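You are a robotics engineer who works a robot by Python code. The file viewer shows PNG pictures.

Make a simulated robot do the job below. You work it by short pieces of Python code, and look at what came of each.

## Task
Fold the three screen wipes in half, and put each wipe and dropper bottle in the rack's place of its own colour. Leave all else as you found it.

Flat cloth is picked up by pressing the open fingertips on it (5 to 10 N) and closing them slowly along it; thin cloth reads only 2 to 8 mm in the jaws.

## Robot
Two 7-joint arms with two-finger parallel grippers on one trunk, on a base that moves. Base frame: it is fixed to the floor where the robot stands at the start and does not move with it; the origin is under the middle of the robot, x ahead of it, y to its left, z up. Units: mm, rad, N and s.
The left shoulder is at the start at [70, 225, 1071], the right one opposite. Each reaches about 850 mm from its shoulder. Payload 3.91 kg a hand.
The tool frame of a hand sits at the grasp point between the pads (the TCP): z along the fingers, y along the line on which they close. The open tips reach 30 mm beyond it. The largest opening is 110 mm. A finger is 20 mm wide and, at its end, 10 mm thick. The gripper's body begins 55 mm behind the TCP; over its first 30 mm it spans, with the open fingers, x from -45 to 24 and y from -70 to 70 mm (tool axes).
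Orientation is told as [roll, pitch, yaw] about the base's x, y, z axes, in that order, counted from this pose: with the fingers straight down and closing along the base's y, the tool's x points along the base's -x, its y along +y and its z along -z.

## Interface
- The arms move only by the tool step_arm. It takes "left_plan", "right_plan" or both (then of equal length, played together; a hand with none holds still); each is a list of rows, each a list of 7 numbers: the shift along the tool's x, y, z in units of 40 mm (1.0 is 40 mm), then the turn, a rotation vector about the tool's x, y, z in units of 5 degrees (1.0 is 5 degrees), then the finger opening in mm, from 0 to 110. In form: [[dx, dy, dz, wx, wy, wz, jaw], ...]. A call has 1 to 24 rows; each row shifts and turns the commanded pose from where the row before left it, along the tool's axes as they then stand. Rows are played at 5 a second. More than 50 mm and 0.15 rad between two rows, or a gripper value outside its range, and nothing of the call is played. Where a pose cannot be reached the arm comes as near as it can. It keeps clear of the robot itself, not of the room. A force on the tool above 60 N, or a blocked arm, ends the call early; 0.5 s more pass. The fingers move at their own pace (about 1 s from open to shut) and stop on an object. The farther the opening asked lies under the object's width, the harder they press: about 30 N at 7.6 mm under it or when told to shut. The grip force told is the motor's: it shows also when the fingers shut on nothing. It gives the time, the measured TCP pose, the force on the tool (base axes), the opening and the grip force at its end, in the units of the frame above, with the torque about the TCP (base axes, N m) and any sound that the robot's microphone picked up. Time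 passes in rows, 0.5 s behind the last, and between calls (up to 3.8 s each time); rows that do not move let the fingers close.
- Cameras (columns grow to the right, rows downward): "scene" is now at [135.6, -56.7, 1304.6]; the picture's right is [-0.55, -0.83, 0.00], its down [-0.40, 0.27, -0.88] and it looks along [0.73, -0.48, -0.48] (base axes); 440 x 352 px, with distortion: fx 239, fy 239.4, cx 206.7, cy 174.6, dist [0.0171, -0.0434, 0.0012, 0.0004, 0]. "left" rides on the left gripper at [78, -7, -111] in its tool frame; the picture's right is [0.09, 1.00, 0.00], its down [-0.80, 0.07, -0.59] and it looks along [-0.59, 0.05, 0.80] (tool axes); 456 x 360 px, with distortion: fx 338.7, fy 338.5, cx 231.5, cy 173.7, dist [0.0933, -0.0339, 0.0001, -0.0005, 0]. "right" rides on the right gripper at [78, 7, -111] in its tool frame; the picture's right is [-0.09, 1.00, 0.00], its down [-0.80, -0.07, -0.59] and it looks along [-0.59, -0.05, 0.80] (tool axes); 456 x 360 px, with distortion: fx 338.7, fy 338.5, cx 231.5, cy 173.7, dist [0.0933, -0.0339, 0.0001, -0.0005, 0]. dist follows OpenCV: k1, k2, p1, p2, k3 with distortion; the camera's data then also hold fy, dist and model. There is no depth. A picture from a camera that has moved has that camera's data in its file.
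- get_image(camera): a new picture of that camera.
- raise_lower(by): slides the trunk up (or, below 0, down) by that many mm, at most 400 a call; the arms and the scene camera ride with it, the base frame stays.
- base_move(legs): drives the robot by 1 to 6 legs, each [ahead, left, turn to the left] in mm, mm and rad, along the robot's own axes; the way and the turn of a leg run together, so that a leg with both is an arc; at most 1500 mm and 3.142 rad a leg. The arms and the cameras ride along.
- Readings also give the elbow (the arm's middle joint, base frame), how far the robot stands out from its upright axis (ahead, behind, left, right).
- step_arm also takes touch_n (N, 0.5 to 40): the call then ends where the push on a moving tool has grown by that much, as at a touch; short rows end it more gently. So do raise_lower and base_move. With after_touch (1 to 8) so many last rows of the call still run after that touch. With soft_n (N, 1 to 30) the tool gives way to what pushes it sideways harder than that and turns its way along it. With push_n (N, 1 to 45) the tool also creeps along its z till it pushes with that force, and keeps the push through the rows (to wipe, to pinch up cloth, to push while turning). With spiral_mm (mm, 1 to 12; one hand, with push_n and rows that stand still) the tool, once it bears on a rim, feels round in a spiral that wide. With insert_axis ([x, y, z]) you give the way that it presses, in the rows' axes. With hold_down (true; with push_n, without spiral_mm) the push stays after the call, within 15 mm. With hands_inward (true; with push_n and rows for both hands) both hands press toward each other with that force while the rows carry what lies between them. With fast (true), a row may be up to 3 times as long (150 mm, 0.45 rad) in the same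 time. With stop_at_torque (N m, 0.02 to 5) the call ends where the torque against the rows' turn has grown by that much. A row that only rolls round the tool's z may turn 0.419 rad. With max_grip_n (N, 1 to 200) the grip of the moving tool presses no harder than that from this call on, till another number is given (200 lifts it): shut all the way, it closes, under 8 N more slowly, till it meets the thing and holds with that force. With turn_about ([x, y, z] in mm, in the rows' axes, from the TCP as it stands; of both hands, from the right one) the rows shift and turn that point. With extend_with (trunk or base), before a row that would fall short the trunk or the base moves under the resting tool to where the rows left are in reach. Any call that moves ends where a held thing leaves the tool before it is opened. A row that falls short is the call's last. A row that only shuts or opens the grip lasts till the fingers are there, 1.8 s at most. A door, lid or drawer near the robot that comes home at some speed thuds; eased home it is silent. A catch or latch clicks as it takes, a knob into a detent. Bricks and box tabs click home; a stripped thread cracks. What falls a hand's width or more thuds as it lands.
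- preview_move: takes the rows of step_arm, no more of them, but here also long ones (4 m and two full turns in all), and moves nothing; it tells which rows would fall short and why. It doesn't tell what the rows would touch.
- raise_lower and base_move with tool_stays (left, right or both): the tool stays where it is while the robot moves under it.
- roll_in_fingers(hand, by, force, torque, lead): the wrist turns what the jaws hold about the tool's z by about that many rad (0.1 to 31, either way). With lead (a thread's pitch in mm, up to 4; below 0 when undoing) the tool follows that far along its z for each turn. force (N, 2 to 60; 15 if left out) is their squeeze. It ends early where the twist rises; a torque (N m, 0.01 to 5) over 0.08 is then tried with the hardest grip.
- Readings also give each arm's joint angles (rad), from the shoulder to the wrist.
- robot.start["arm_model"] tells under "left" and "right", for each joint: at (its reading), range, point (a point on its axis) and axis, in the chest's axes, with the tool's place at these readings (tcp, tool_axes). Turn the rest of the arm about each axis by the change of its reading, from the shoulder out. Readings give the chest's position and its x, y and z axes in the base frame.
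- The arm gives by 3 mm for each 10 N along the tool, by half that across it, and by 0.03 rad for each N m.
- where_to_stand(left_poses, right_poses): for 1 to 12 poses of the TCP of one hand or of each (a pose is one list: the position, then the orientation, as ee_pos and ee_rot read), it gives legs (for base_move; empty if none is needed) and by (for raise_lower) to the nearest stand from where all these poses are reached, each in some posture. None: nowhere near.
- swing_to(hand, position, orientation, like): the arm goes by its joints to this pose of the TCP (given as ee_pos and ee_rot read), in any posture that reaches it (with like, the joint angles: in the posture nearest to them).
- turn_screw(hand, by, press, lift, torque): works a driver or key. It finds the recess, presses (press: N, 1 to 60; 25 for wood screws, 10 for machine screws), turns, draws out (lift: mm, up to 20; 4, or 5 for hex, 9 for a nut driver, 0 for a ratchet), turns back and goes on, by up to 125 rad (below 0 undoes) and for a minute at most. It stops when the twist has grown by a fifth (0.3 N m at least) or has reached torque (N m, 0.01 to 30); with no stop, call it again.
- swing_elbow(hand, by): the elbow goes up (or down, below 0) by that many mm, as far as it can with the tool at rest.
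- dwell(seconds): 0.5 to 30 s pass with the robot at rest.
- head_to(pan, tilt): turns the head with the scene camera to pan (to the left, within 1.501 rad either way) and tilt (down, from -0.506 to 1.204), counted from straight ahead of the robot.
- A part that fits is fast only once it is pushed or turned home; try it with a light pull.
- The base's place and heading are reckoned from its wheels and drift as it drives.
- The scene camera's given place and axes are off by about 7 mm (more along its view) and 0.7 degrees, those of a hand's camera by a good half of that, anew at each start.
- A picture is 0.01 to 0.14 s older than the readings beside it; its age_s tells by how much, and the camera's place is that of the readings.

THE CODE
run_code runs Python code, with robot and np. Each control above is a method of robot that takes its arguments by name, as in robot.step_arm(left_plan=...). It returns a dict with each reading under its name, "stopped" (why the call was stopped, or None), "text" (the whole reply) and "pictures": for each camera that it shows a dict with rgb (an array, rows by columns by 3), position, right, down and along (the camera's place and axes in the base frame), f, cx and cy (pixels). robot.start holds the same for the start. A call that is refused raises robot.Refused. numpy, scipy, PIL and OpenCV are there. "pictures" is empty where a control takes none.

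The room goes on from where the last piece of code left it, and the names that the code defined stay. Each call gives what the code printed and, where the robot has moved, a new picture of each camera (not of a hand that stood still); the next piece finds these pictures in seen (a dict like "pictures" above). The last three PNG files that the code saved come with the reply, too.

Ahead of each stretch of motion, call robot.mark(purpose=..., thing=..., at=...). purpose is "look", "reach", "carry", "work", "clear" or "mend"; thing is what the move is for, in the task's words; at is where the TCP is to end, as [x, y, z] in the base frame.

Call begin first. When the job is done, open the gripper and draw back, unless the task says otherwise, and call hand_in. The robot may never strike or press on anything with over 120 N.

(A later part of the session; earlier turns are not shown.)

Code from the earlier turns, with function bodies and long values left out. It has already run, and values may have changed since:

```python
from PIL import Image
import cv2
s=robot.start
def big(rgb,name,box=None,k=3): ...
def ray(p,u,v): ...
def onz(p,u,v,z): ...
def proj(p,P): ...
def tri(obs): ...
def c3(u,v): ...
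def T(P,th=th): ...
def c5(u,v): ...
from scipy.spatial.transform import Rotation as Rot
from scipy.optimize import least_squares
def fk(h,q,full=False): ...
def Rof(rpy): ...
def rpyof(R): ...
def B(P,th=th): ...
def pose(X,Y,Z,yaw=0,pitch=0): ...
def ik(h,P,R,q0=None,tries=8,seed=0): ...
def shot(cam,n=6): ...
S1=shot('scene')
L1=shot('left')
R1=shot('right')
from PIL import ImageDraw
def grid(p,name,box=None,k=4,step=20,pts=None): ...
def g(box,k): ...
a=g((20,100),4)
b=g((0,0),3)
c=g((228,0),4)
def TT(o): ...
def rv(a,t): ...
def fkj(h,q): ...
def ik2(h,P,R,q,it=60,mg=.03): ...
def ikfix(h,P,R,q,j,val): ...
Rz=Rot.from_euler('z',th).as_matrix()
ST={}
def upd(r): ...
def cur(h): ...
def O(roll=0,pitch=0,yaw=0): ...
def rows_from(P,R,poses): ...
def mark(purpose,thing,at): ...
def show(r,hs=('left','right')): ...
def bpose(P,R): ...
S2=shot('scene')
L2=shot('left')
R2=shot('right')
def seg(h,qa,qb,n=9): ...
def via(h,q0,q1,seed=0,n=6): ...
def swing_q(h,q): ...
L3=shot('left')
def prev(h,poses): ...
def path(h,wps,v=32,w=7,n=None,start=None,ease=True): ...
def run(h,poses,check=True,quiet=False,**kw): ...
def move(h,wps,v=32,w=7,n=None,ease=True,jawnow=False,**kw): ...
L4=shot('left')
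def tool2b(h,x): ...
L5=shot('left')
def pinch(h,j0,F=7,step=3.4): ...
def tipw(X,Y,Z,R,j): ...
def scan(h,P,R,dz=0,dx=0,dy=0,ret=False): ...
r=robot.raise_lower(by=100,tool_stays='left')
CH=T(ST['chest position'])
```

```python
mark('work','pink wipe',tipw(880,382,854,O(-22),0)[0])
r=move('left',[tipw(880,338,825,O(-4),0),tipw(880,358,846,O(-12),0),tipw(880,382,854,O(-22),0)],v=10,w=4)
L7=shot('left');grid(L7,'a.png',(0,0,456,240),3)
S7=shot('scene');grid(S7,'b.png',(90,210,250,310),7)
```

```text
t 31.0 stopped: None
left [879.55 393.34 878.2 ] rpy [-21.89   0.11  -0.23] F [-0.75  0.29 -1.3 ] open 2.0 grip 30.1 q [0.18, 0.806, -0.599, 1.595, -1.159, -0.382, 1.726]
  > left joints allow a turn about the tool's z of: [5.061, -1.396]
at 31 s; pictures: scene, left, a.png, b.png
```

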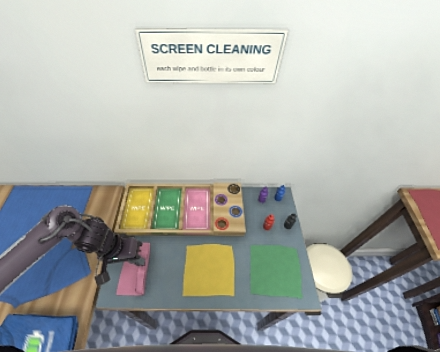

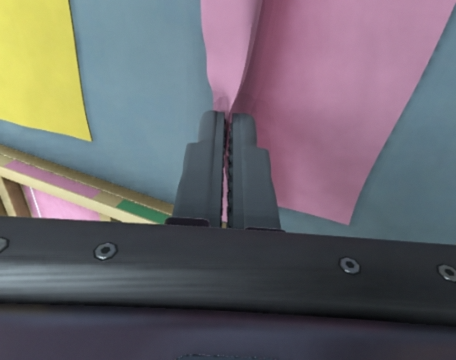

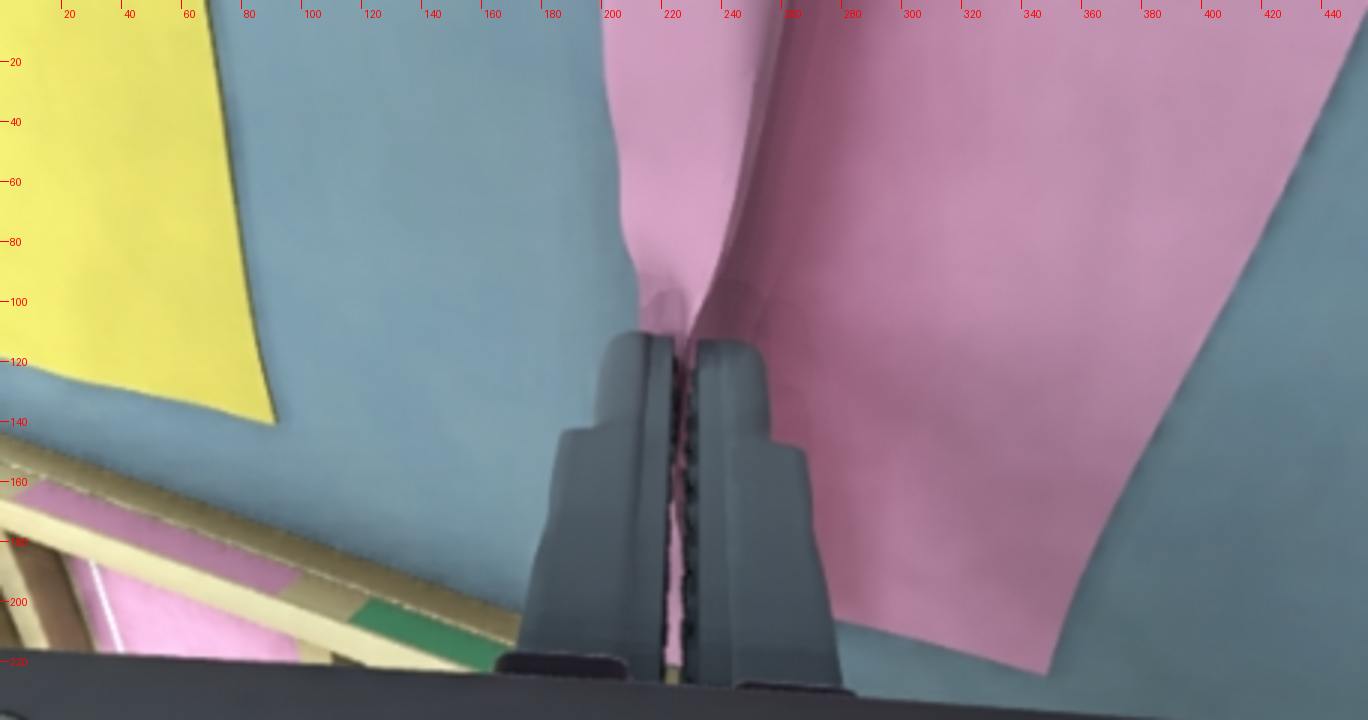

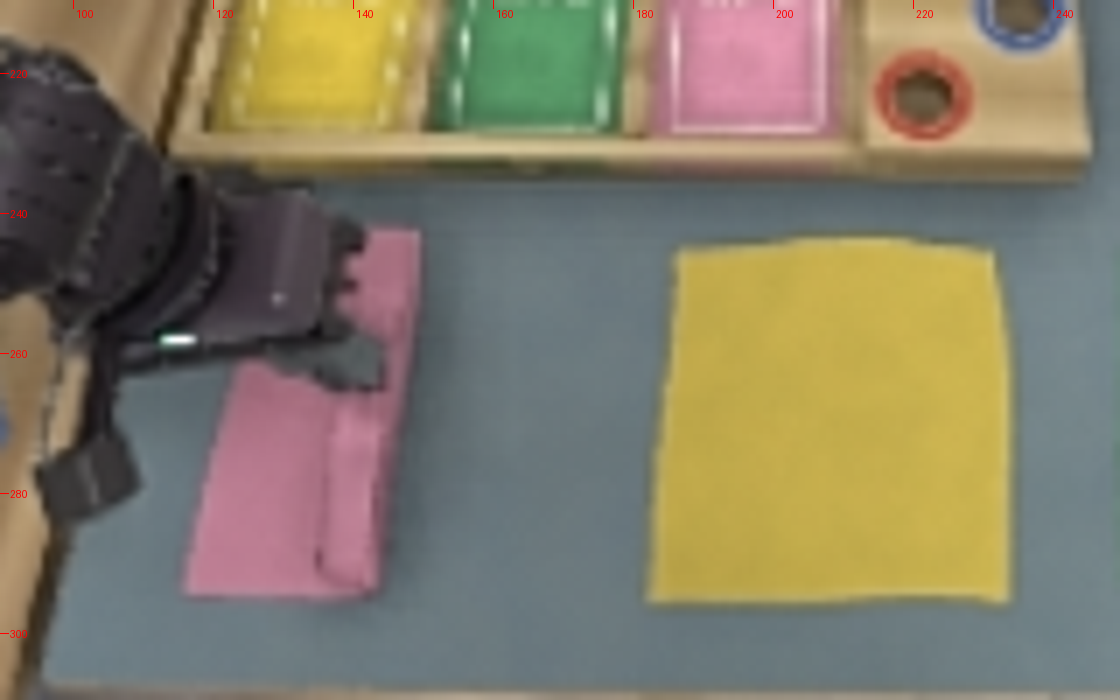

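```python
ZT=800
print([T(onz(L7,*b(*u),ZT))[:2] for u in [(1047,675),(1130,480),(1250,240),(1360,10),(276,425),(205,0)]])
e7=g((90,210),7)
print([T(onz(S7,*e7(*u),ZT))[:2] for u in [(185,595),(378,595),(420,230),(647,602),(1010,602),(678,249),(993,252)]])
print([T(onz(S7,*e7(*u),815))[:2] for u in [(378,595),(420,230)]])
print([T(onz(L4,*b(*u),ZT))[:2] for u in [(502,340),(1221,677),(257,601),(143,0)]])
```

```text
[array([956.31, 452.47]), array([903.82, 453.13]), array([856.3 , 455.73]), array([823.23, 456.76]), array([954.23, 245.13]), array([851.18, 248.95])]
[array([801.53, 461.69]), array([801.66, 377.38]), array([966.76, 383.1 ]), array([798.78, 260.02]), array([798.49, 102.41]), array([956.65, 254.53]), array([954.84,  99.4 ])]
[array([798.55, 373.77]), array([960.54, 379.38])]
[array([887.86, 300.56]), array([959.31, 462.93]), array([955.37, 246.64]), array([838.31, 250.46])]
at 31 s; pictures: none, as the robot has not moved
```

```python
mark('work','pink wipe',tipw(880,423,818,O(-40),0)[0])
r=move('left',[tipw(880,408,842,O(-32),0),tipw(880,423,818,O(-40),0)],v=10,w=4)
L8=shot('left');grid(L8,'a.png',(0,0,456,240),3)
S8=shot('scene');grid(S8,'b.png',(90,210,250,310),7)
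```

```text
t 33.2 stopped: None
left [878.35 442.51 842.1 ] rpy [-39.99  -0.34   0.52] F [-0.13  0.16 -0.2 ] open 2.0 grip 29.5 q [0.176, 0.798, -0.553, 1.206, -1.143, 0.084, 1.365]
  > left joints allow a turn about the tool's z of: [5.236, -1.745]
at 36 s; pictures: scene, left, a.png, b.png
```

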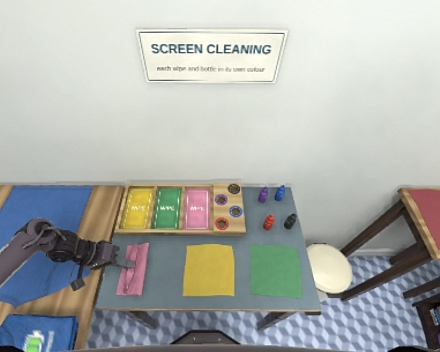

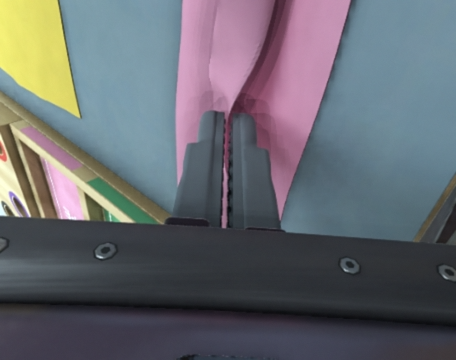

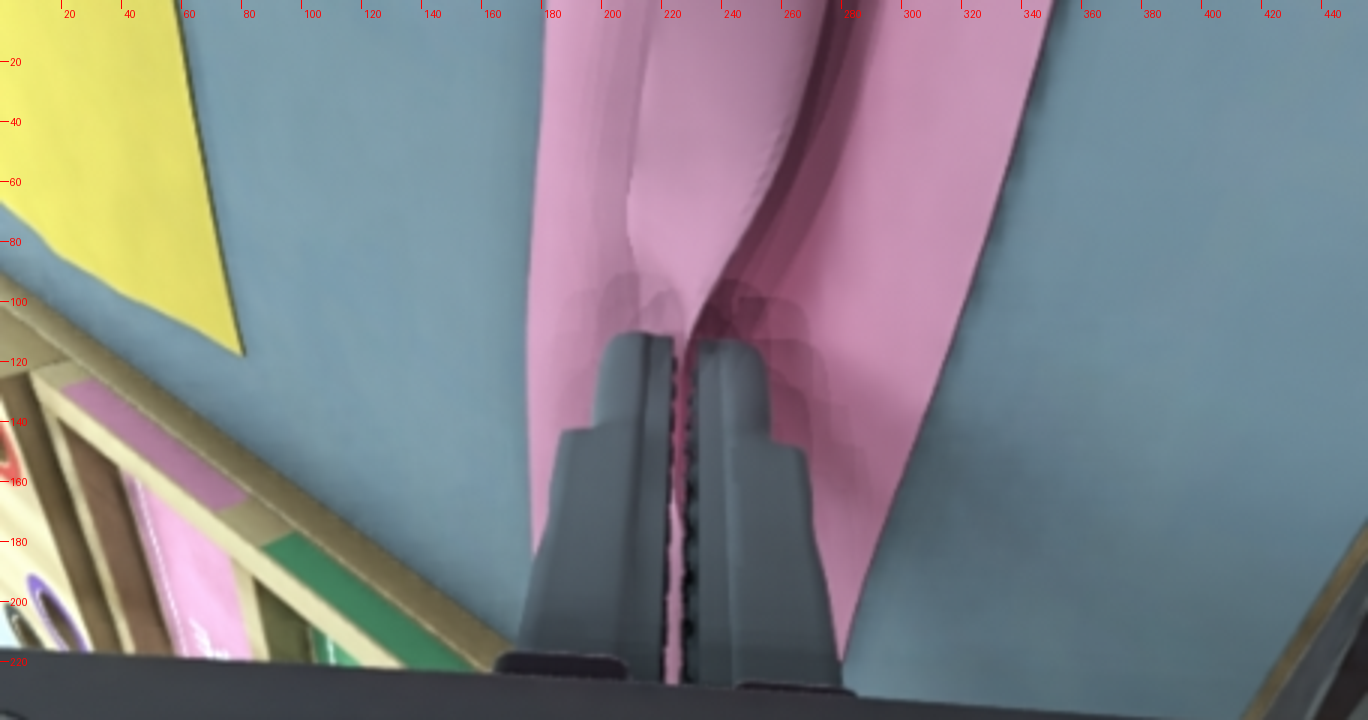

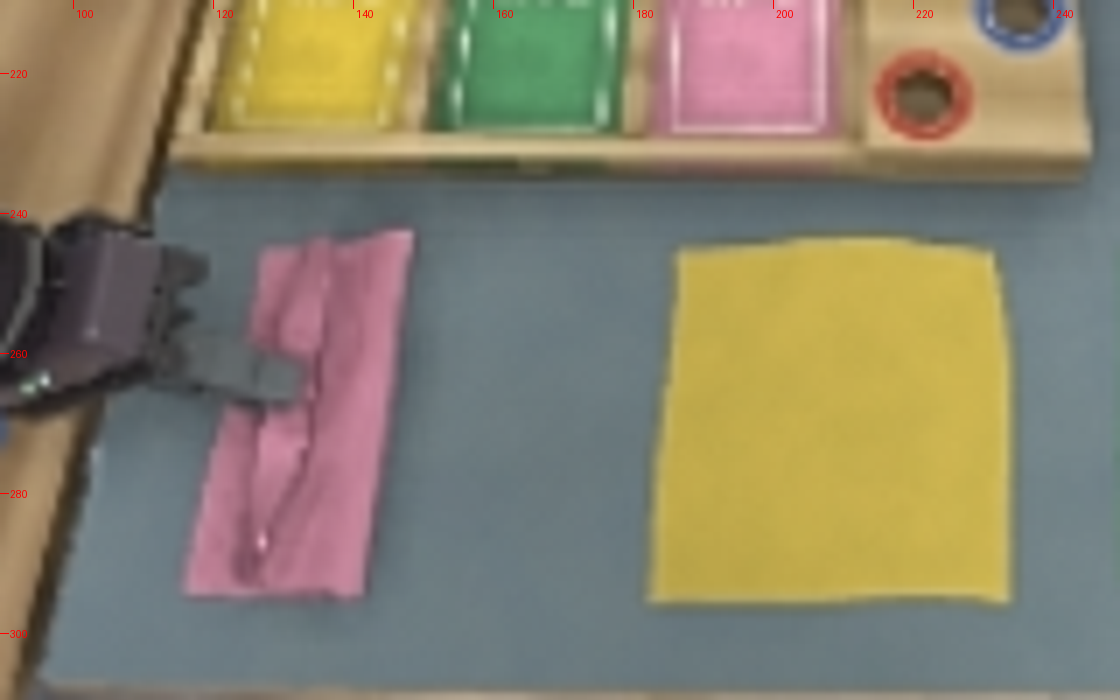

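```python
mark('clear','pink wipe',tipw(880,470,845,O(-30),26)[0])
P,R=cur('left')
ps=[tipw(880,423,819,O(-40),10),tipw(880,423,820,O(-40),18),tipw(880,424,821,O(-40),24)]
ps+=path('left',[tipw(880,452,823,O(-38),24),tipw(880,474,845,O(-28),24)],v=10,w=4,start=ps[-1])
r=run('left',ps)
L9=shot('left');grid(L9,'a.png',(0,0,456,240),3)
S9=shot('scene');grid(S9,'b.png',(90,210,250,310),7)
```

```text
t 38.7 stopped: None
left [881.25 487.28 870.4 ] rpy [-28.36   0.23  -0.17] F [ 0.8  -0.51  0.5 ] open 24.2 grip 0.2 q [0.162, 0.925, -0.529, 1.379, -1.169, -0.072, 1.491]
  > left joints allow a turn about the tool's z of: [4.887, -1.571]
at 39 s; pictures: scene, left, a.png, b.png
```

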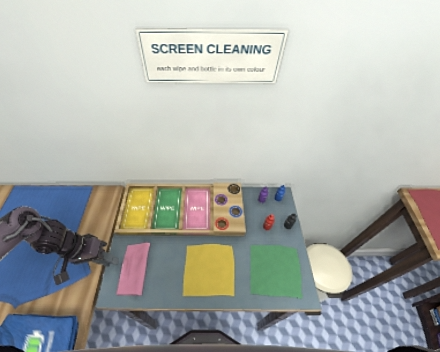

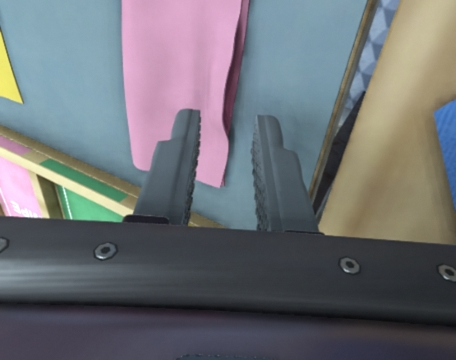

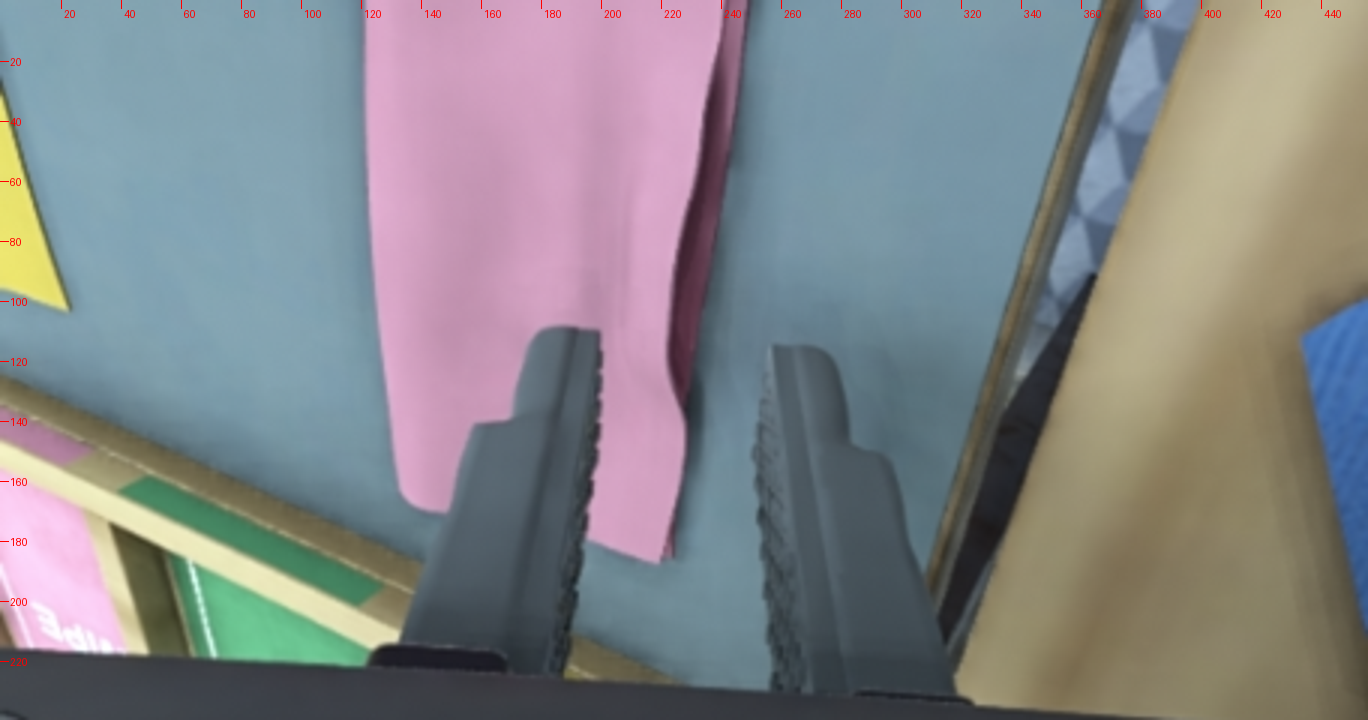

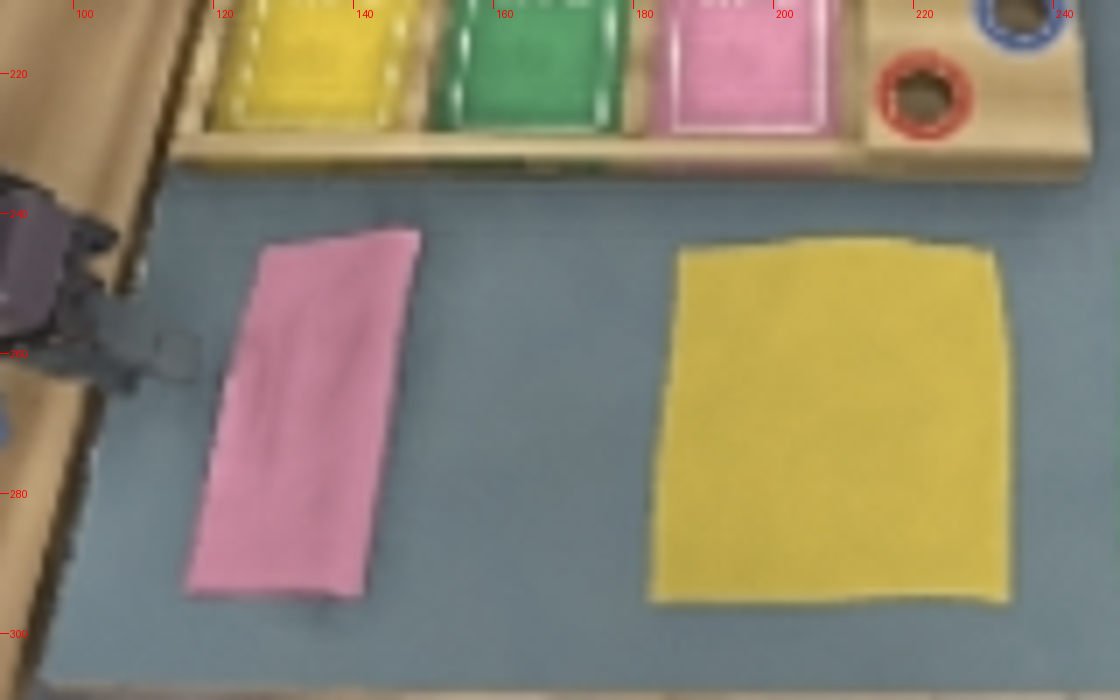

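```python
R3=shot('right')
from scipy import ndimage as ndi
def blob_contour(p,u,v,rad,kind,k=4):
    """subpixel outer contour of coloured ring near (u,v)"""
    rgb=p['rgb'];H,W=rgb.shape[:2]
    x0,y0=max(int(u-rad),0),max(int(v-rad),0);x1,y1=min(int(u+rad)+1,W),min(int(v+rad)+1,H)
    im=cv2.resize(rgb[y0:y1,x0:x1],None,fx=k,fy=k,interpolation=cv2.INTER_CUBIC).astype(float)
    r,g_,b_=im[...,0],im[...,1],im[...,2];t=r+g_+b_+1
    f={'red':(r-g_)/t,'blue':(b_-r)/t,'purple':(b_-g_)/t,'black':-(r+g_)/500}[kind]
    return im,f,(x0,y0)
HOLE0=dict(red=[1018,126,836],blue=[1065,75,836],purple=[1116,126,836],black=[1162,75,836])
views=dict(S1=S1,S2=S2,S9=S9,L1=L1,L2=L2,L3=L3,R2=R2,R3=R3,L4=L4,L7=L7,L8=L8,L9=L9,R1=R1,L5=L5)
def ring_pts(p,c,kind,r0=25):
    pts=[]
    rgb=p['rgb'].astype(float);r,g_,b_=rgb[...,0],rgb[...,1],rgb[...,2];t=r+g_+b_+1
    f={'red':(r-g_)/t,'blue':(b_-r)/t,'purple':(b_-g_)/t,'black':-(r+g_)/500}[kind]
    for an in np.arange(0,360,15):
        rr=np.arange(r0-6,r0+7,.25)
        uv=proj(p,[B([c[0]+x*np.cos(np.radians(an)),c[1]+x*np.sin(np.radians(an)),c[2]]) for x in rr])
        if uv.min()<1 or uv[:,0].max()>rgb.shape[1]-2 or uv[:,1].max()>rgb.shape[0]-2: continue
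        val=ndi.map_coordinates(f,[uv[:,1],uv[:,0]],order=3)
        dv=-np.gradient(ndi.gaussian_filter1d(val,2));i=dv.argmax()
        if 1<i<len(rr)-2: pts.append(uv[i])
    return np.array(pts)
grid(L2,'a.png',(0,0,456,130),3);grid(L3,'b.png',(40,0,340,240),4);grid(R3,'c.png',(256,0,456,180),5)
```

```text
at 39 s; pictures: a.png, b.png, c.png
```

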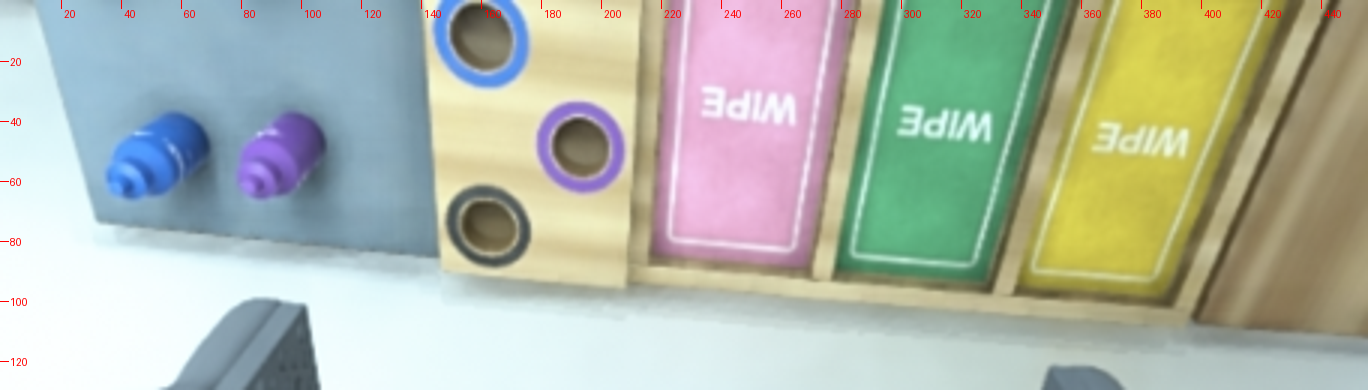

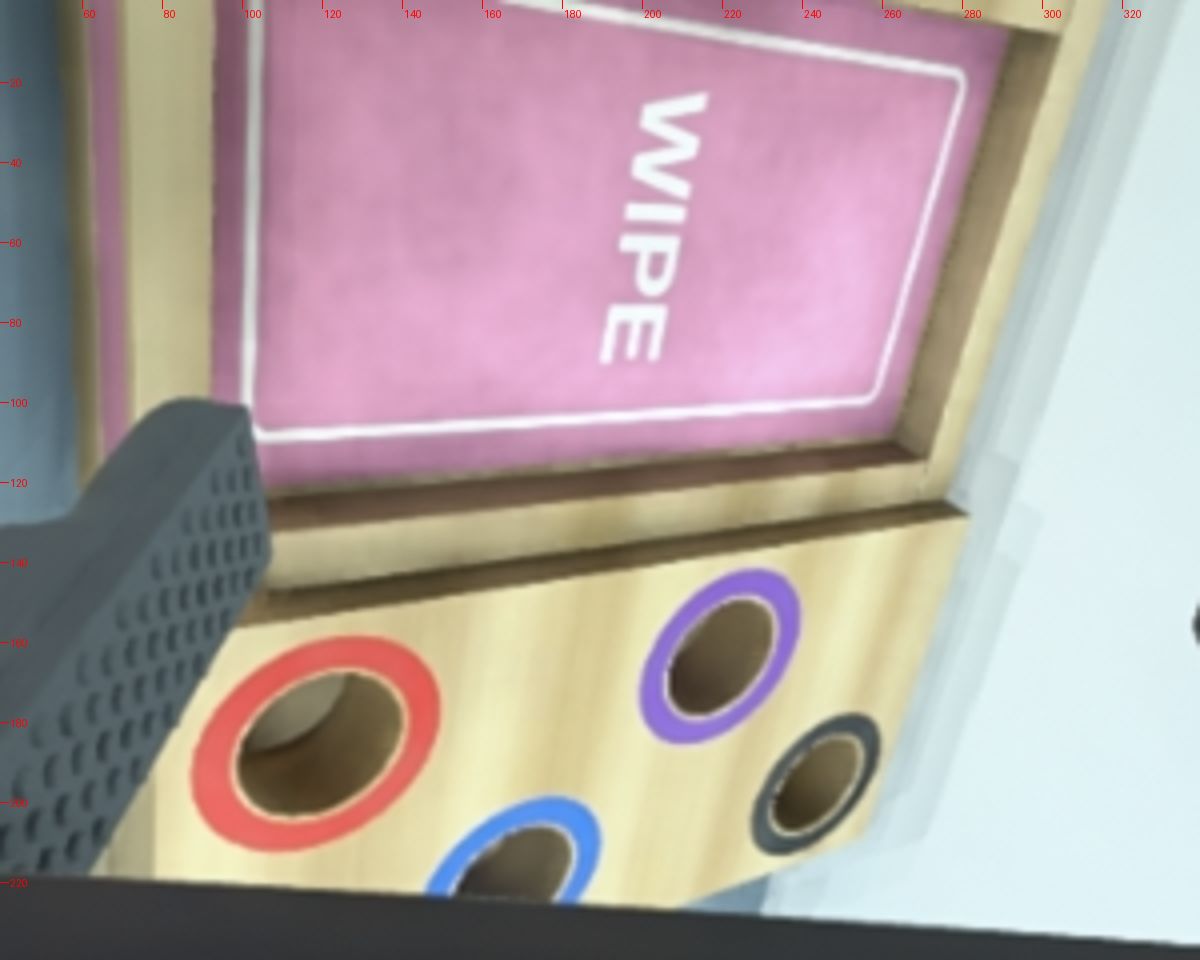

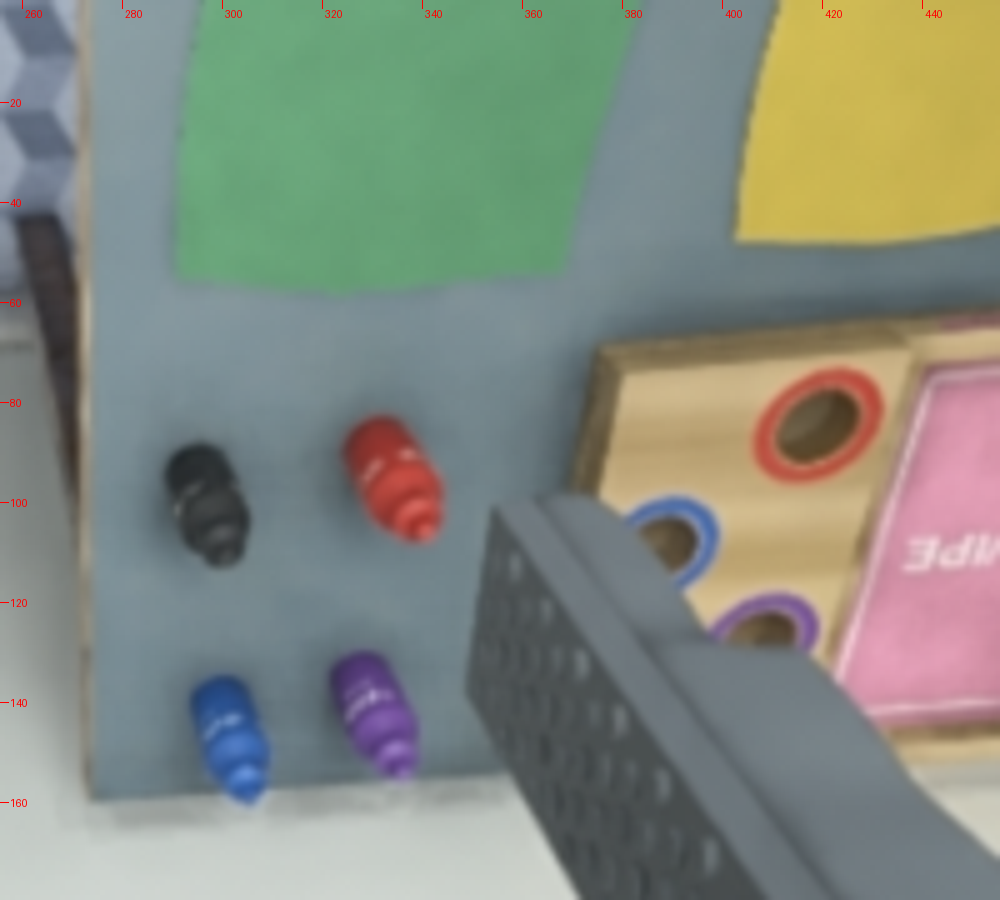

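```python
s2=g((70,150),5);l3=g((40,0),4);r2=g((256,0),5)
cv=dict(S1=a,S2=s2,S9=e7,L1=b,L2=b,L4=b,L7=b,L8=b,L9=b,L3=l3,R1=c,R2=r2,R3=r2)
OBS=dict(
red=dict(S1=(836,248),S2=(767,297),S9=(923,95),L1=(523,45),L3=(321,742),R2=(941,531),R3=(818,425)),
blue=dict(S1=(912,190),S2=(842,232),L1=(370,187),L2=(481,37)),
purple=dict(S1=(828,136),S2=(761,171),L1=(527,335),L2=(581,147),L3=(721,656)),
black=dict(S1=(898,88),S2=(831,115),L1=(396,435),L2=(488,226),L3=(817,784)),
bfl=dict(S1=(784,63),S2=(719,82),L1=(598,511),L2=(627,288),L3=(969,515)),
bfr=dict(S1=(935,63),S2=(867,83),L1=(329,490),L2=(442,270),L3=(866,838)),
bnr=dict(S1=(973,289),S2=(897,342),R2=(722,474),R3=(622,372)),
lfr=dict(L1=(659,440),L2=(669,243),L3=(872,401)),
lfl=dict(L1=(835,453),L2=(795,251),L3=(962,75)),
lnr=dict(L1=(697,29),L3=(255,435),R3=(929,376)),
rimfl=dict(L1=(862,494),L2=(812,278),L3=(1060,33)),
floorfr=dict(L1=(634,459),L2=(650,255),L3=(893,437)),
y4=dict(S1=(630,371),S2=(571,419),S9=(679,249),L4=(257,601),L7=(276,425),L8=(245,357),L9=(70,311)),
y3=dict(S1=(896,372),S2=(822,419),S9=(993,252),R2=(849,327),R3=(735,241)),
y1=dict(S1=(599,635),S2=(549,689),S9=(649,602)),
y2=dict(S1=(918,637),S2=(836,690),S9=(1010,602)),
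g3=dict(S1=(1270,384),S2=(1180,432),R1=(397,545),R2=(214,364),R3=(177,277)),
g4=dict(S1=(1001,365),S2=(922,411),R2=(657,357),R3=(564,271)),
g1=dict(S1=(1019,624),S2=(927,680)),g2=dict(S1=(1339,652),S2=(1216,705)),
p4=dict(S1=(272,367),S2=(231,413),L4=(1221,677)),
tbr=dict(S1=(1203,98),S2=(1139,110),L2=(96,220),R2=(113,922),R3=(88,800)))
def fix(p,x):
    A=np.stack([p['right'],p['down'],p['along']],1);U,_,Vt=np.linalg.svd(A);A=U@Vt
    A2=A@Rot.from_rotvec(np.radians(x[3:6])).as_matrix();q=dict(p);q['position']=np.array(p['position'])+A@x[:3]
    q['right'],q['down'],q['along']=A2.T;return q
def handcam(h):
    sg=1 if h=='left' else -1
    # camera in tool axes, from the start reading
    p=s['pictures'][h];Rt=Rof(s[h+'_ee_rot']);q=dict(p);q['position']=Rt.T@(p['position']-np.array(s[h+'_ee_pos']))
    for k in('right','down','along'):q[k]=Rt.T@p[k]
    return q
HC={h:handcam(h) for h in('left','right')};print(HC['left']['position'],HC['right']['position'])
FING=[('L',[10,15,30],b(790,347)),('L',[10,-15,30],b(582,328)),('L',[10,-55,30],b(305,305)),('L',[10,55,30],b(1050,368)),('L',[-10,-55,30],b(322,415)),('L',[-10,55,30],b(1016,468)),('R',[10,55,30],c(508,405)),('R',[-10,55,30],c(486,553))]
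names=list(OBS)
X0=np.concatenate([tri([(views[v],*cv[v](*uv)) for v,uv in OBS[n].items()])[0] for n in names])
def resid(x,extra=None):
    off={'S':x[0:6],'L':x[6:12],'R':x[12:18]};V={v:fix(views[v],off[v[0]]) for v in cv};out=[]
    for i,n in enumerate(names):
        P=x[18+3*i:21+3*i]
        for v,uv in OBS[n].items(): out+=list((proj(V[v],P)[0]-cv[v](*uv))/(.4 if v[0]=='S' else .6 if v in('L1','L2','R1','R2','R3') else 1.2))
        if n[0] in 'ygp' and len(n)==2: out.append((P[2]-801)/1.5)
    for k,P,uv in FING: out+=list((proj(fix(HC['left' if k=='L' else 'right'],off[k]),P)[0]-uv)/1.5)
    zs=[x[18+3*names.index(n)+2] for n in('red','blue','purple','black','bfl','bfr','bnr')];out+=list((np.array(zs)-np.mean(zs))/.5)
    out+=list(off['S']/[4,4,7,.5,.5,.5])+list(off['L']/[2.5,2.5,4,.3,.3,.3])+list(off['R']/[2.5,2.5,4,.3,.3,.3])
    return np.array(out)
sol=least_squares(resid,np.r_[np.zeros(18),X0],loss='soft_l1');x=sol.x
OFF={'scene':x[:6],'left':x[6:12],'right':x[12:18]};print(OFF,np.sqrt(np.mean(sol.fun**2)),np.abs(sol.fun).max())
PT={n:T(x[18+3*i:21+3*i]) for i,n in enumerate(names)}
for n in names:print(n,PT[n])
```

```text
[  76.41   -4.86 -111.63] [  78.19    6.66 -109.83]
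{'scene': array([ 1.11, -2.89, -5.97, -0.28,  0.44, -0.07]), 'left': array([ 0.92, -3.58,  1.59, -0.46, -0.04, -0.07]), 'right': array([ 1.  ,  1.39, -1.47,  0.2 , -0.36, -0.09])} 0.6151851570302814 2.1137093879408915
red [1019.17  124.02  832.31]
blue [1068.85   70.75  832.2 ]
purple [1119.32  122.74  832.12]
black [1168.67   69.86  832.16]
bfl [1199.28  151.02  832.03]
bfr [1198.16   40.61  832.15]
bnr [988.2   43.89 832.08]
lfr [1178.77  174.98  805.27]
lfl [1177.65  252.63  806.7 ]
lnr [1014.99  177.74  806.32]
rimfl [1188.58  264.71  821.04]
floorfr [1187.57  164.54  807.83]
y4 [951.95 248.09 800.87]
y3 [951.    90.37 800.72]
y1 [795.08 252.08 801.13]
y2 [793.81  94.98 801.  ]
g3 [ 941.59 -130.88  800.35]
g4 [955.82  26.55 800.48]
g1 [799.53  44.27 801.2 ]
g2 [ 785.04 -111.13  801.05]
p4 [955.5  460.99 800.93]
tbr [1203.28 -170.29  794.98]
at 39 s; pictures: none, as the robot has not moved
```

```python
for h,p in(('left',L9),('right',R3)):
    Rt=Rof(ST[h+'_ee_rot']);print(Rt.T@(p['position']-np.array(ST[h+'_ee_pos'])),np.round(Rt.T@p['along'],4).tolist(),np.round(HC[h]['along'],4).tolist())
HC['left']['position']=np.array([78,-7,-111.]);HC['right']['position']=np.array([78,7,-111.])
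sol=least_squares(resid,x,loss='soft_l1');x=sol.x
OFF={'scene':x[:6],'left':x[6:12],'right':x[12:18]};print(OFF,np.sqrt(np.mean(sol.fun**2)),np.abs(sol.fun).max())
PT={n:T(x[18+3*i:21+3*i]) for i,n in enumerate(names)}
for n in names:print(n,PT[n])
def cshot(cam,n=5): return fix(shot(cam,n),OFF[cam])
def top(p,name,z,X=(760,1220),Y=(-180,530),k=2,step=50):
    xs=np.arange(X[1],X[0],-1/k);ys=np.arange(Y[1],Y[0],-1/k);XX,YY=np.meshgrid(xs,ys,indexing='ij')
    Pb=np.stack([XX.ravel(),YY.ravel(),np.full(XX.size,z)],1)@Rz.T-p['position']
    zc=Pb@p['along'];xn=Pb@p['right']/zc;yn=Pb@p['down']/zc;k1,k2,p1,p2,k3=p['dist'];rr=xn*xn+yn*yn;f=1+k1*rr+k2*rr*rr
    u=p['f']*(xn*f+2*p1*xn*yn+p2*(rr+2*xn*xn))+p['cx'];v=p['fy']*(yn*f+p1*(rr+2*yn*yn)+2*p2*xn*yn)+p['cy']
    bad=(zc<0)|(rr>2);u[bad]=-9;v[bad]=-9
    out=cv2.remap(p['rgb'],u.reshape(XX.shape).astype('f4'),v.reshape(XX.shape).astype('f4'),cv2.INTER_CUBIC)
    im=Image.fromarray(out);d=ImageDraw.Draw(im)
    for xx in range(int(np.ceil(X[0]/step))*step,int(X[1]),step):
        d.text((2,(X[1]-xx)*k-5),str(xx),fill='white')
        for yy in range(int(np.ceil(Y[0]/step))*step,int(Y[1]),step):
            px,py=(Y[1]-yy)*k,(X[1]-xx)*k;d.line([px-3,py,px+3,py],fill='black');d.line([px,py-3,px,py+3],fill='black')
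    for yy in range(int(np.ceil(Y[0]/step))*step,int(Y[1]),step): d.text(((Y[1]-yy)*k-8,2),str(yy),fill='white')
    if name: im.save(name)
    return out
top(fix(S1,OFF['scene']),'a.png',801);top(fix(S9,OFF['scene']),'b.png',801);top(fix(S1,OFF['scene']),'c.png',821,X=(970,1220),Y=(20,530),k=3,step=20)
```

```text
[  76.65   -6.46 -112.65] [-0.5915, 0.0513, 0.8047] [-0.594, 0.0514, 0.8029]
[  77.37    6.62 -111.4 ] [-0.5927, -0.0517, 0.8038] [-0.591, -0.0531, 0.805]
{'scene': array([-0.66, -3.66, -6.76, -0.27,  0.5 ,  0.01]), 'left': array([ 3.05, -1.67,  1.8 , -0.28, -0.2 , -0.04]), 'right': array([-0.33,  0.7 , -2.11,  0.11, -0.18, -0.01])} 0.533021873594399 1.6406853632278977
red [1019.24  125.22  834.19]
blue [1068.48   72.06  834.08]
purple [1118.82  123.79  834.07]
black [1167.89   70.97  834.09]
bfl [1198.43  151.86  833.99]
bfr [1197.25   41.67  834.07]
bnr [987.95  44.95 833.9 ]
lfr [1177.17  175.73  808.59]
lfl [1175.94  252.7   810.4 ]
lnr [1014.74  178.69  810.3 ]
rimfl [1186.82  264.62  824.61]
floorfr [1185.95  165.36  811.1 ]
y4 [952.79 249.46 800.9 ]
y3 [951.35  91.74 801.2 ]
y1 [795.77 253.74 801.15]
y2 [794.22  96.34 801.02]
g3 [ 941.85 -130.14  800.39]
g4 [956.16  27.71 800.84]
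g1 [799.88  45.5  801.21]
g2 [ 785.09 -110.17  801.1 ]
p4 [956.93 462.8  800.96]
tbr [1201.98 -169.05  797.25]
at 39 s; pictures: a.png, b.png, c.png
```

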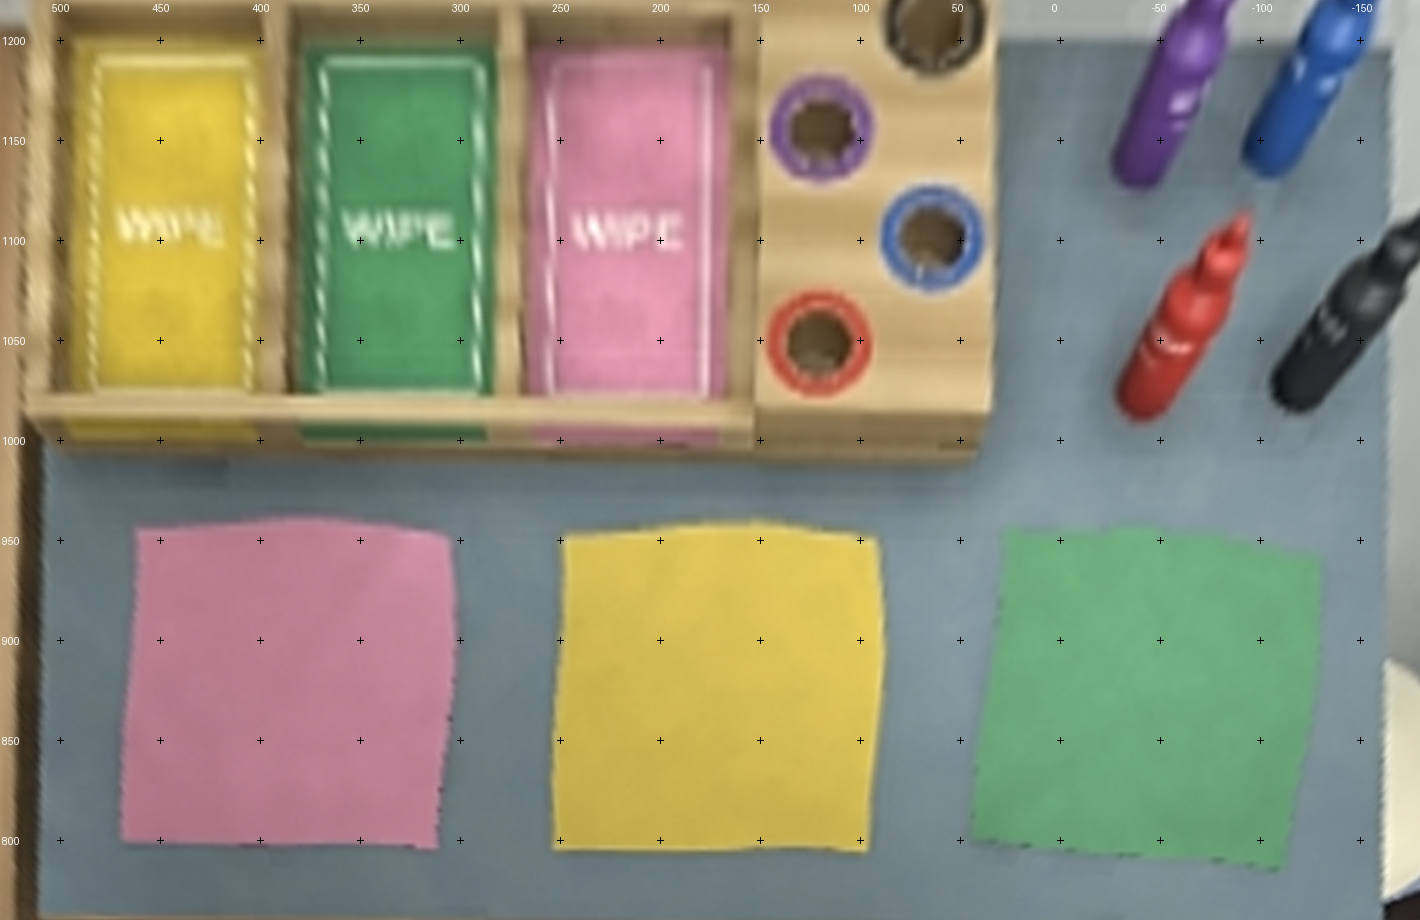

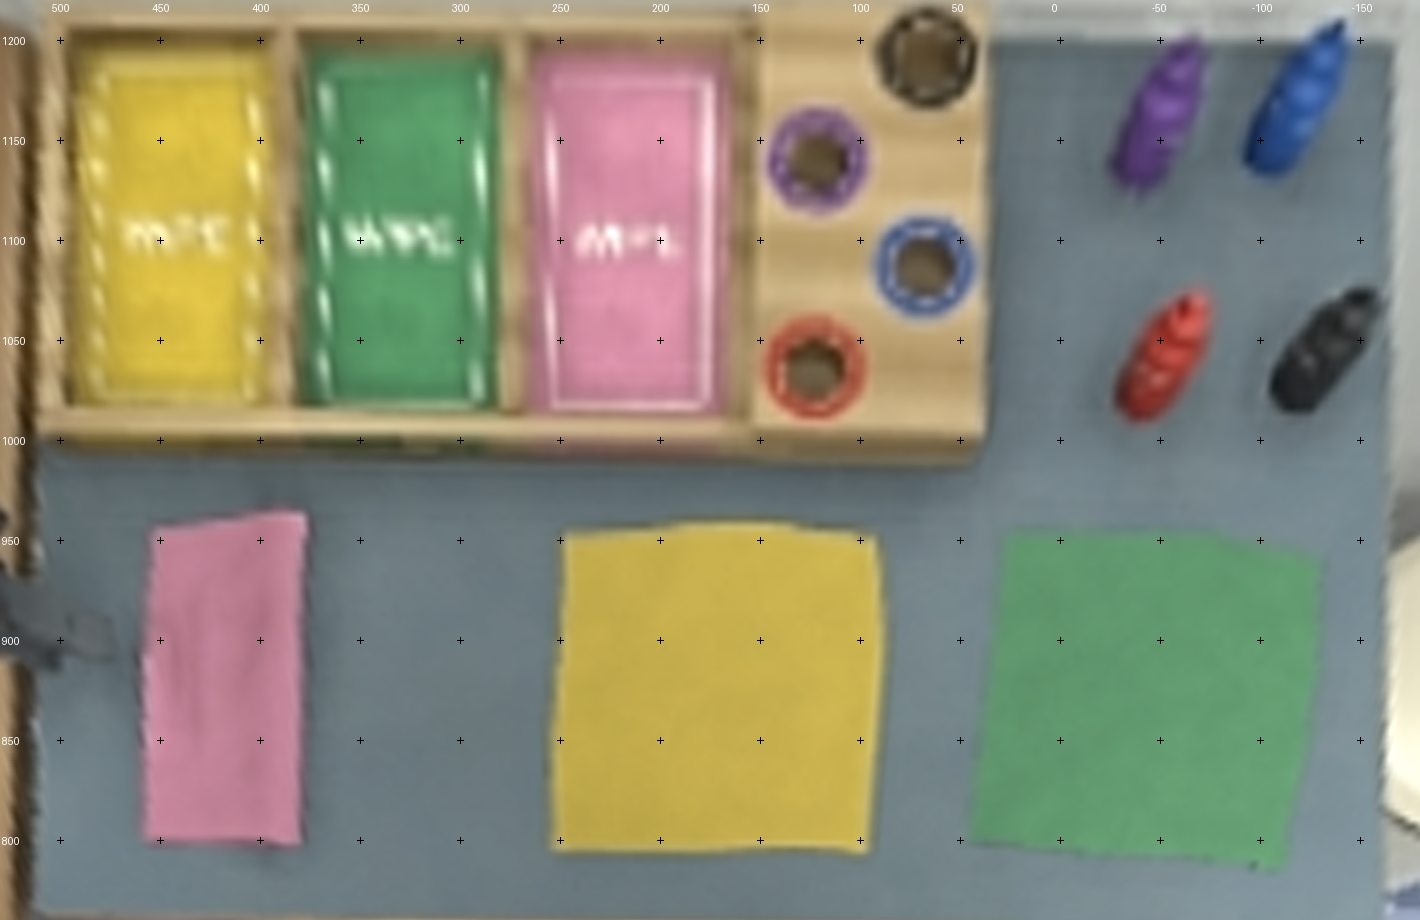

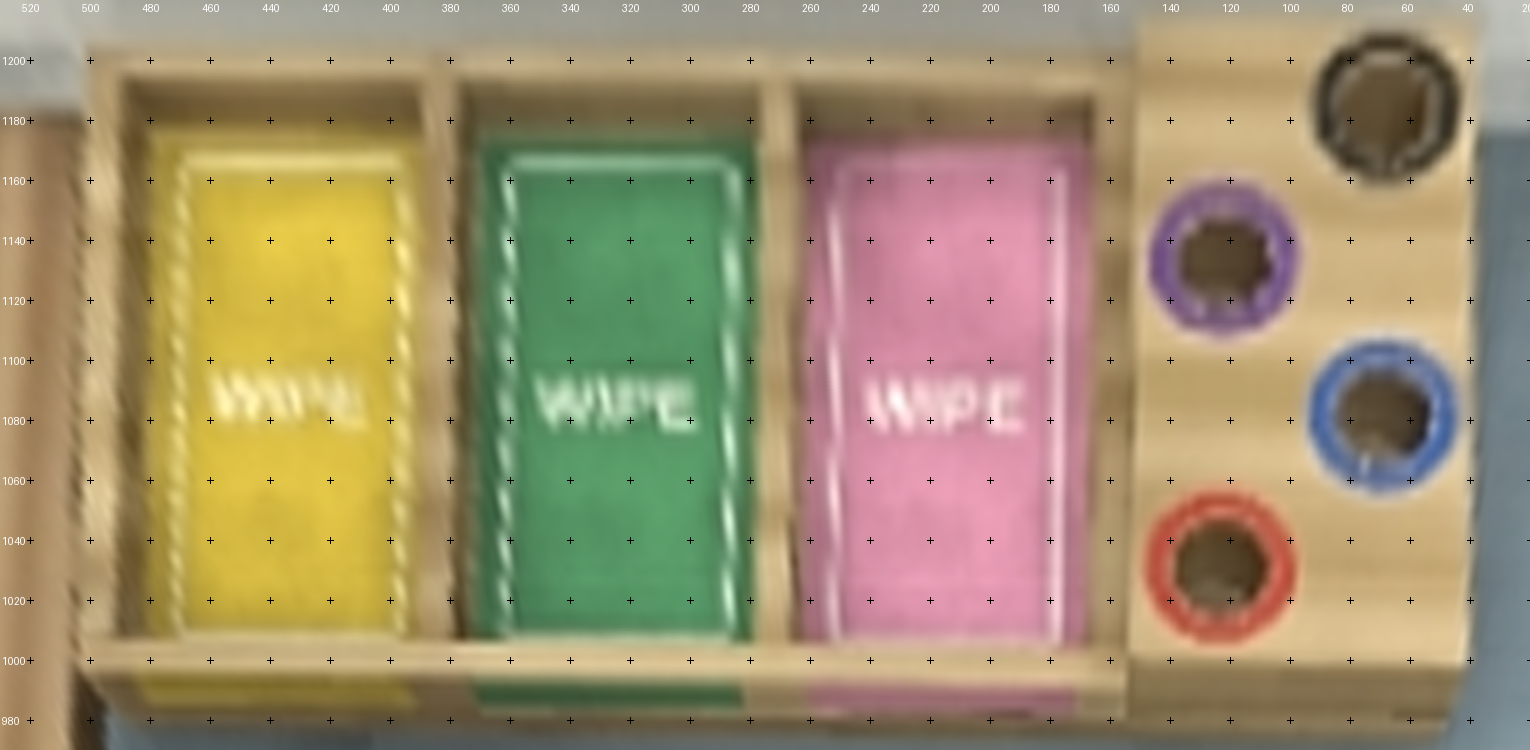

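```python
mark('reach','yellow wipe',[877,111,843])
r=move('left',[([879,330,885],O(-14),30),([877,135,868],O(-1,0,-1.5),30),([877,111,843],O(0,0,-1.5),30)],v=36)
Lc=cshot('left');top(Lc,'a.png',801,X=(810,970),Y=(20,200),k=5,step=10)
```

```text
t 42.1 stopped: None
left [877.2  112.45 840.8 ] rpy [ 0.23  0.29 -1.83] F [0.09 0.2  0.5 ] open 30.0 grip 0.1 q [0.532, -0.037, -1.072, 1.026, -1.115, -1.072, 2.046]
  > left joints allow a turn about the tool's z of: [5.236, -2.269]
at 42 s; pictures: scene, left, a.png
```

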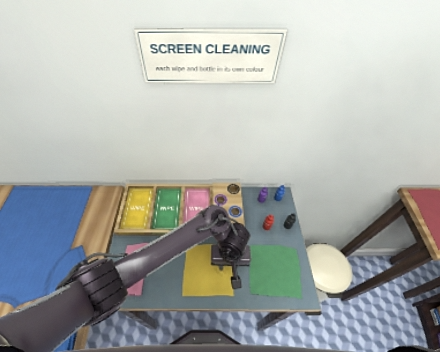

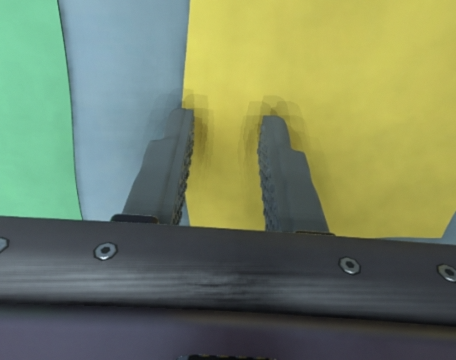

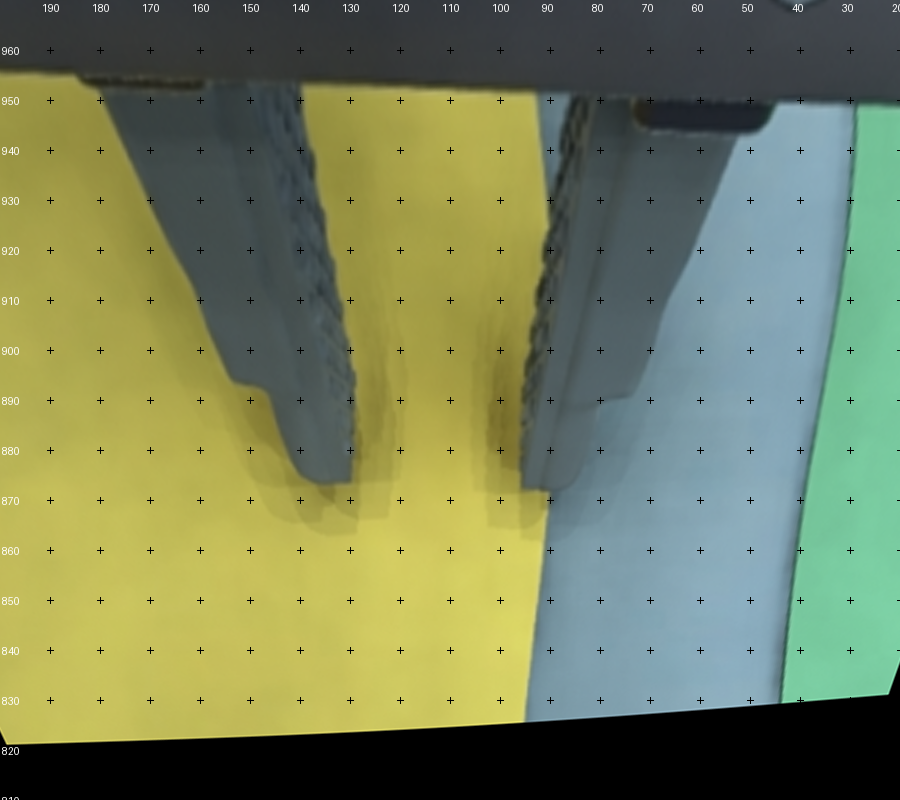

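```python
def Oy(roll,yaw,pitch=0): return Rot.from_euler('z',yaw,degrees=True).as_matrix()@O(roll,pitch)
def foldw(x0,y0,yaw,sg,d,z,roll,j):
    u=sg*np.array([-np.sin(np.radians(yaw)),np.cos(np.radians(yaw))])
    return tipw(x0+u[0]*d,y0+u[1]*d,z,Oy(-sg*roll,yaw),j)
ARC=[(13,825,4),(33,846,12),(57,854,22),(83,842,32),(98,818,40)]
mark('reach','yellow wipe',[877,110.5,831])
r=move('left',[([877,110.5,826],O(0,0,-1.5),30)],v=5,touch_n=4,ease=False)
mark('work','yellow wipe',[877,110.5,831])
r=pinch('left',30)
if r['left_opening']>1:
    x0,y0=cur('left')[0][:2]
    wps=[foldw(x0,y0,-1.5,1,d,z,ro,0) for d,z,ro in ARC]
    mark('work','yellow wipe',wps[-1][0])
    r=move('left',wps,v=11,w=4.5)
Lc=cshot('left');grid(Lc,'a.png',(0,0,456,240),3)
Sc=cshot('scene');top(Sc,'b.png',803,X=(760,1000),Y=(0,400),k=3,step=20)
```

```text
t 43.4 stopped: stopped in row 3 (left hand): the force on the tool changed by as much as was asked; the commanded pose now lies on the row's line, as far along as the tool got
left [876.39 108.69 830.6 ] rpy [ 0.4  -0.06 -1.26] F [ 0.25 -0.31  1.5 ] open 29.9 grip 0.2 q [0.531, -0.042, -1.1, 1.002, -1.056, -1.054, 2.016]
  > left joints allow a turn about the tool's z of: [5.061, -2.269]
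  > stopped in row 3 (left hand): the force on the tool changed by as much as was asked; the commanded pose now lies on the row's line, as far along as the tool got
t 48.1 stopped: None
left [876.36 108.41 830.3 ] rpy [ 0.06 -0.34 -1.43] F [ 2.69 -0.13  6.1 ] open 2.0 grip 30.4 q [0.531, -0.04, -1.103, 1.004, -1.044, -1.051, 2.007]
  > left joints allow a turn about the tool's z of: [4.887, -2.094]
t 52.4 stopped: None
left [878.75 227.8  839.4 ] rpy [-39.88   0.34  -1.43] F [ 0.55  1.22 -0.3 ] open 2.0 grip 30.4 q [0.236, 0.478, -0.745, 1.335, -0.976, -0.244, 1.578]
  > left joints allow a turn about the tool's z of: [5.585, -2.094]
at 53 s; pictures: scene, left, a.png, b.png
```

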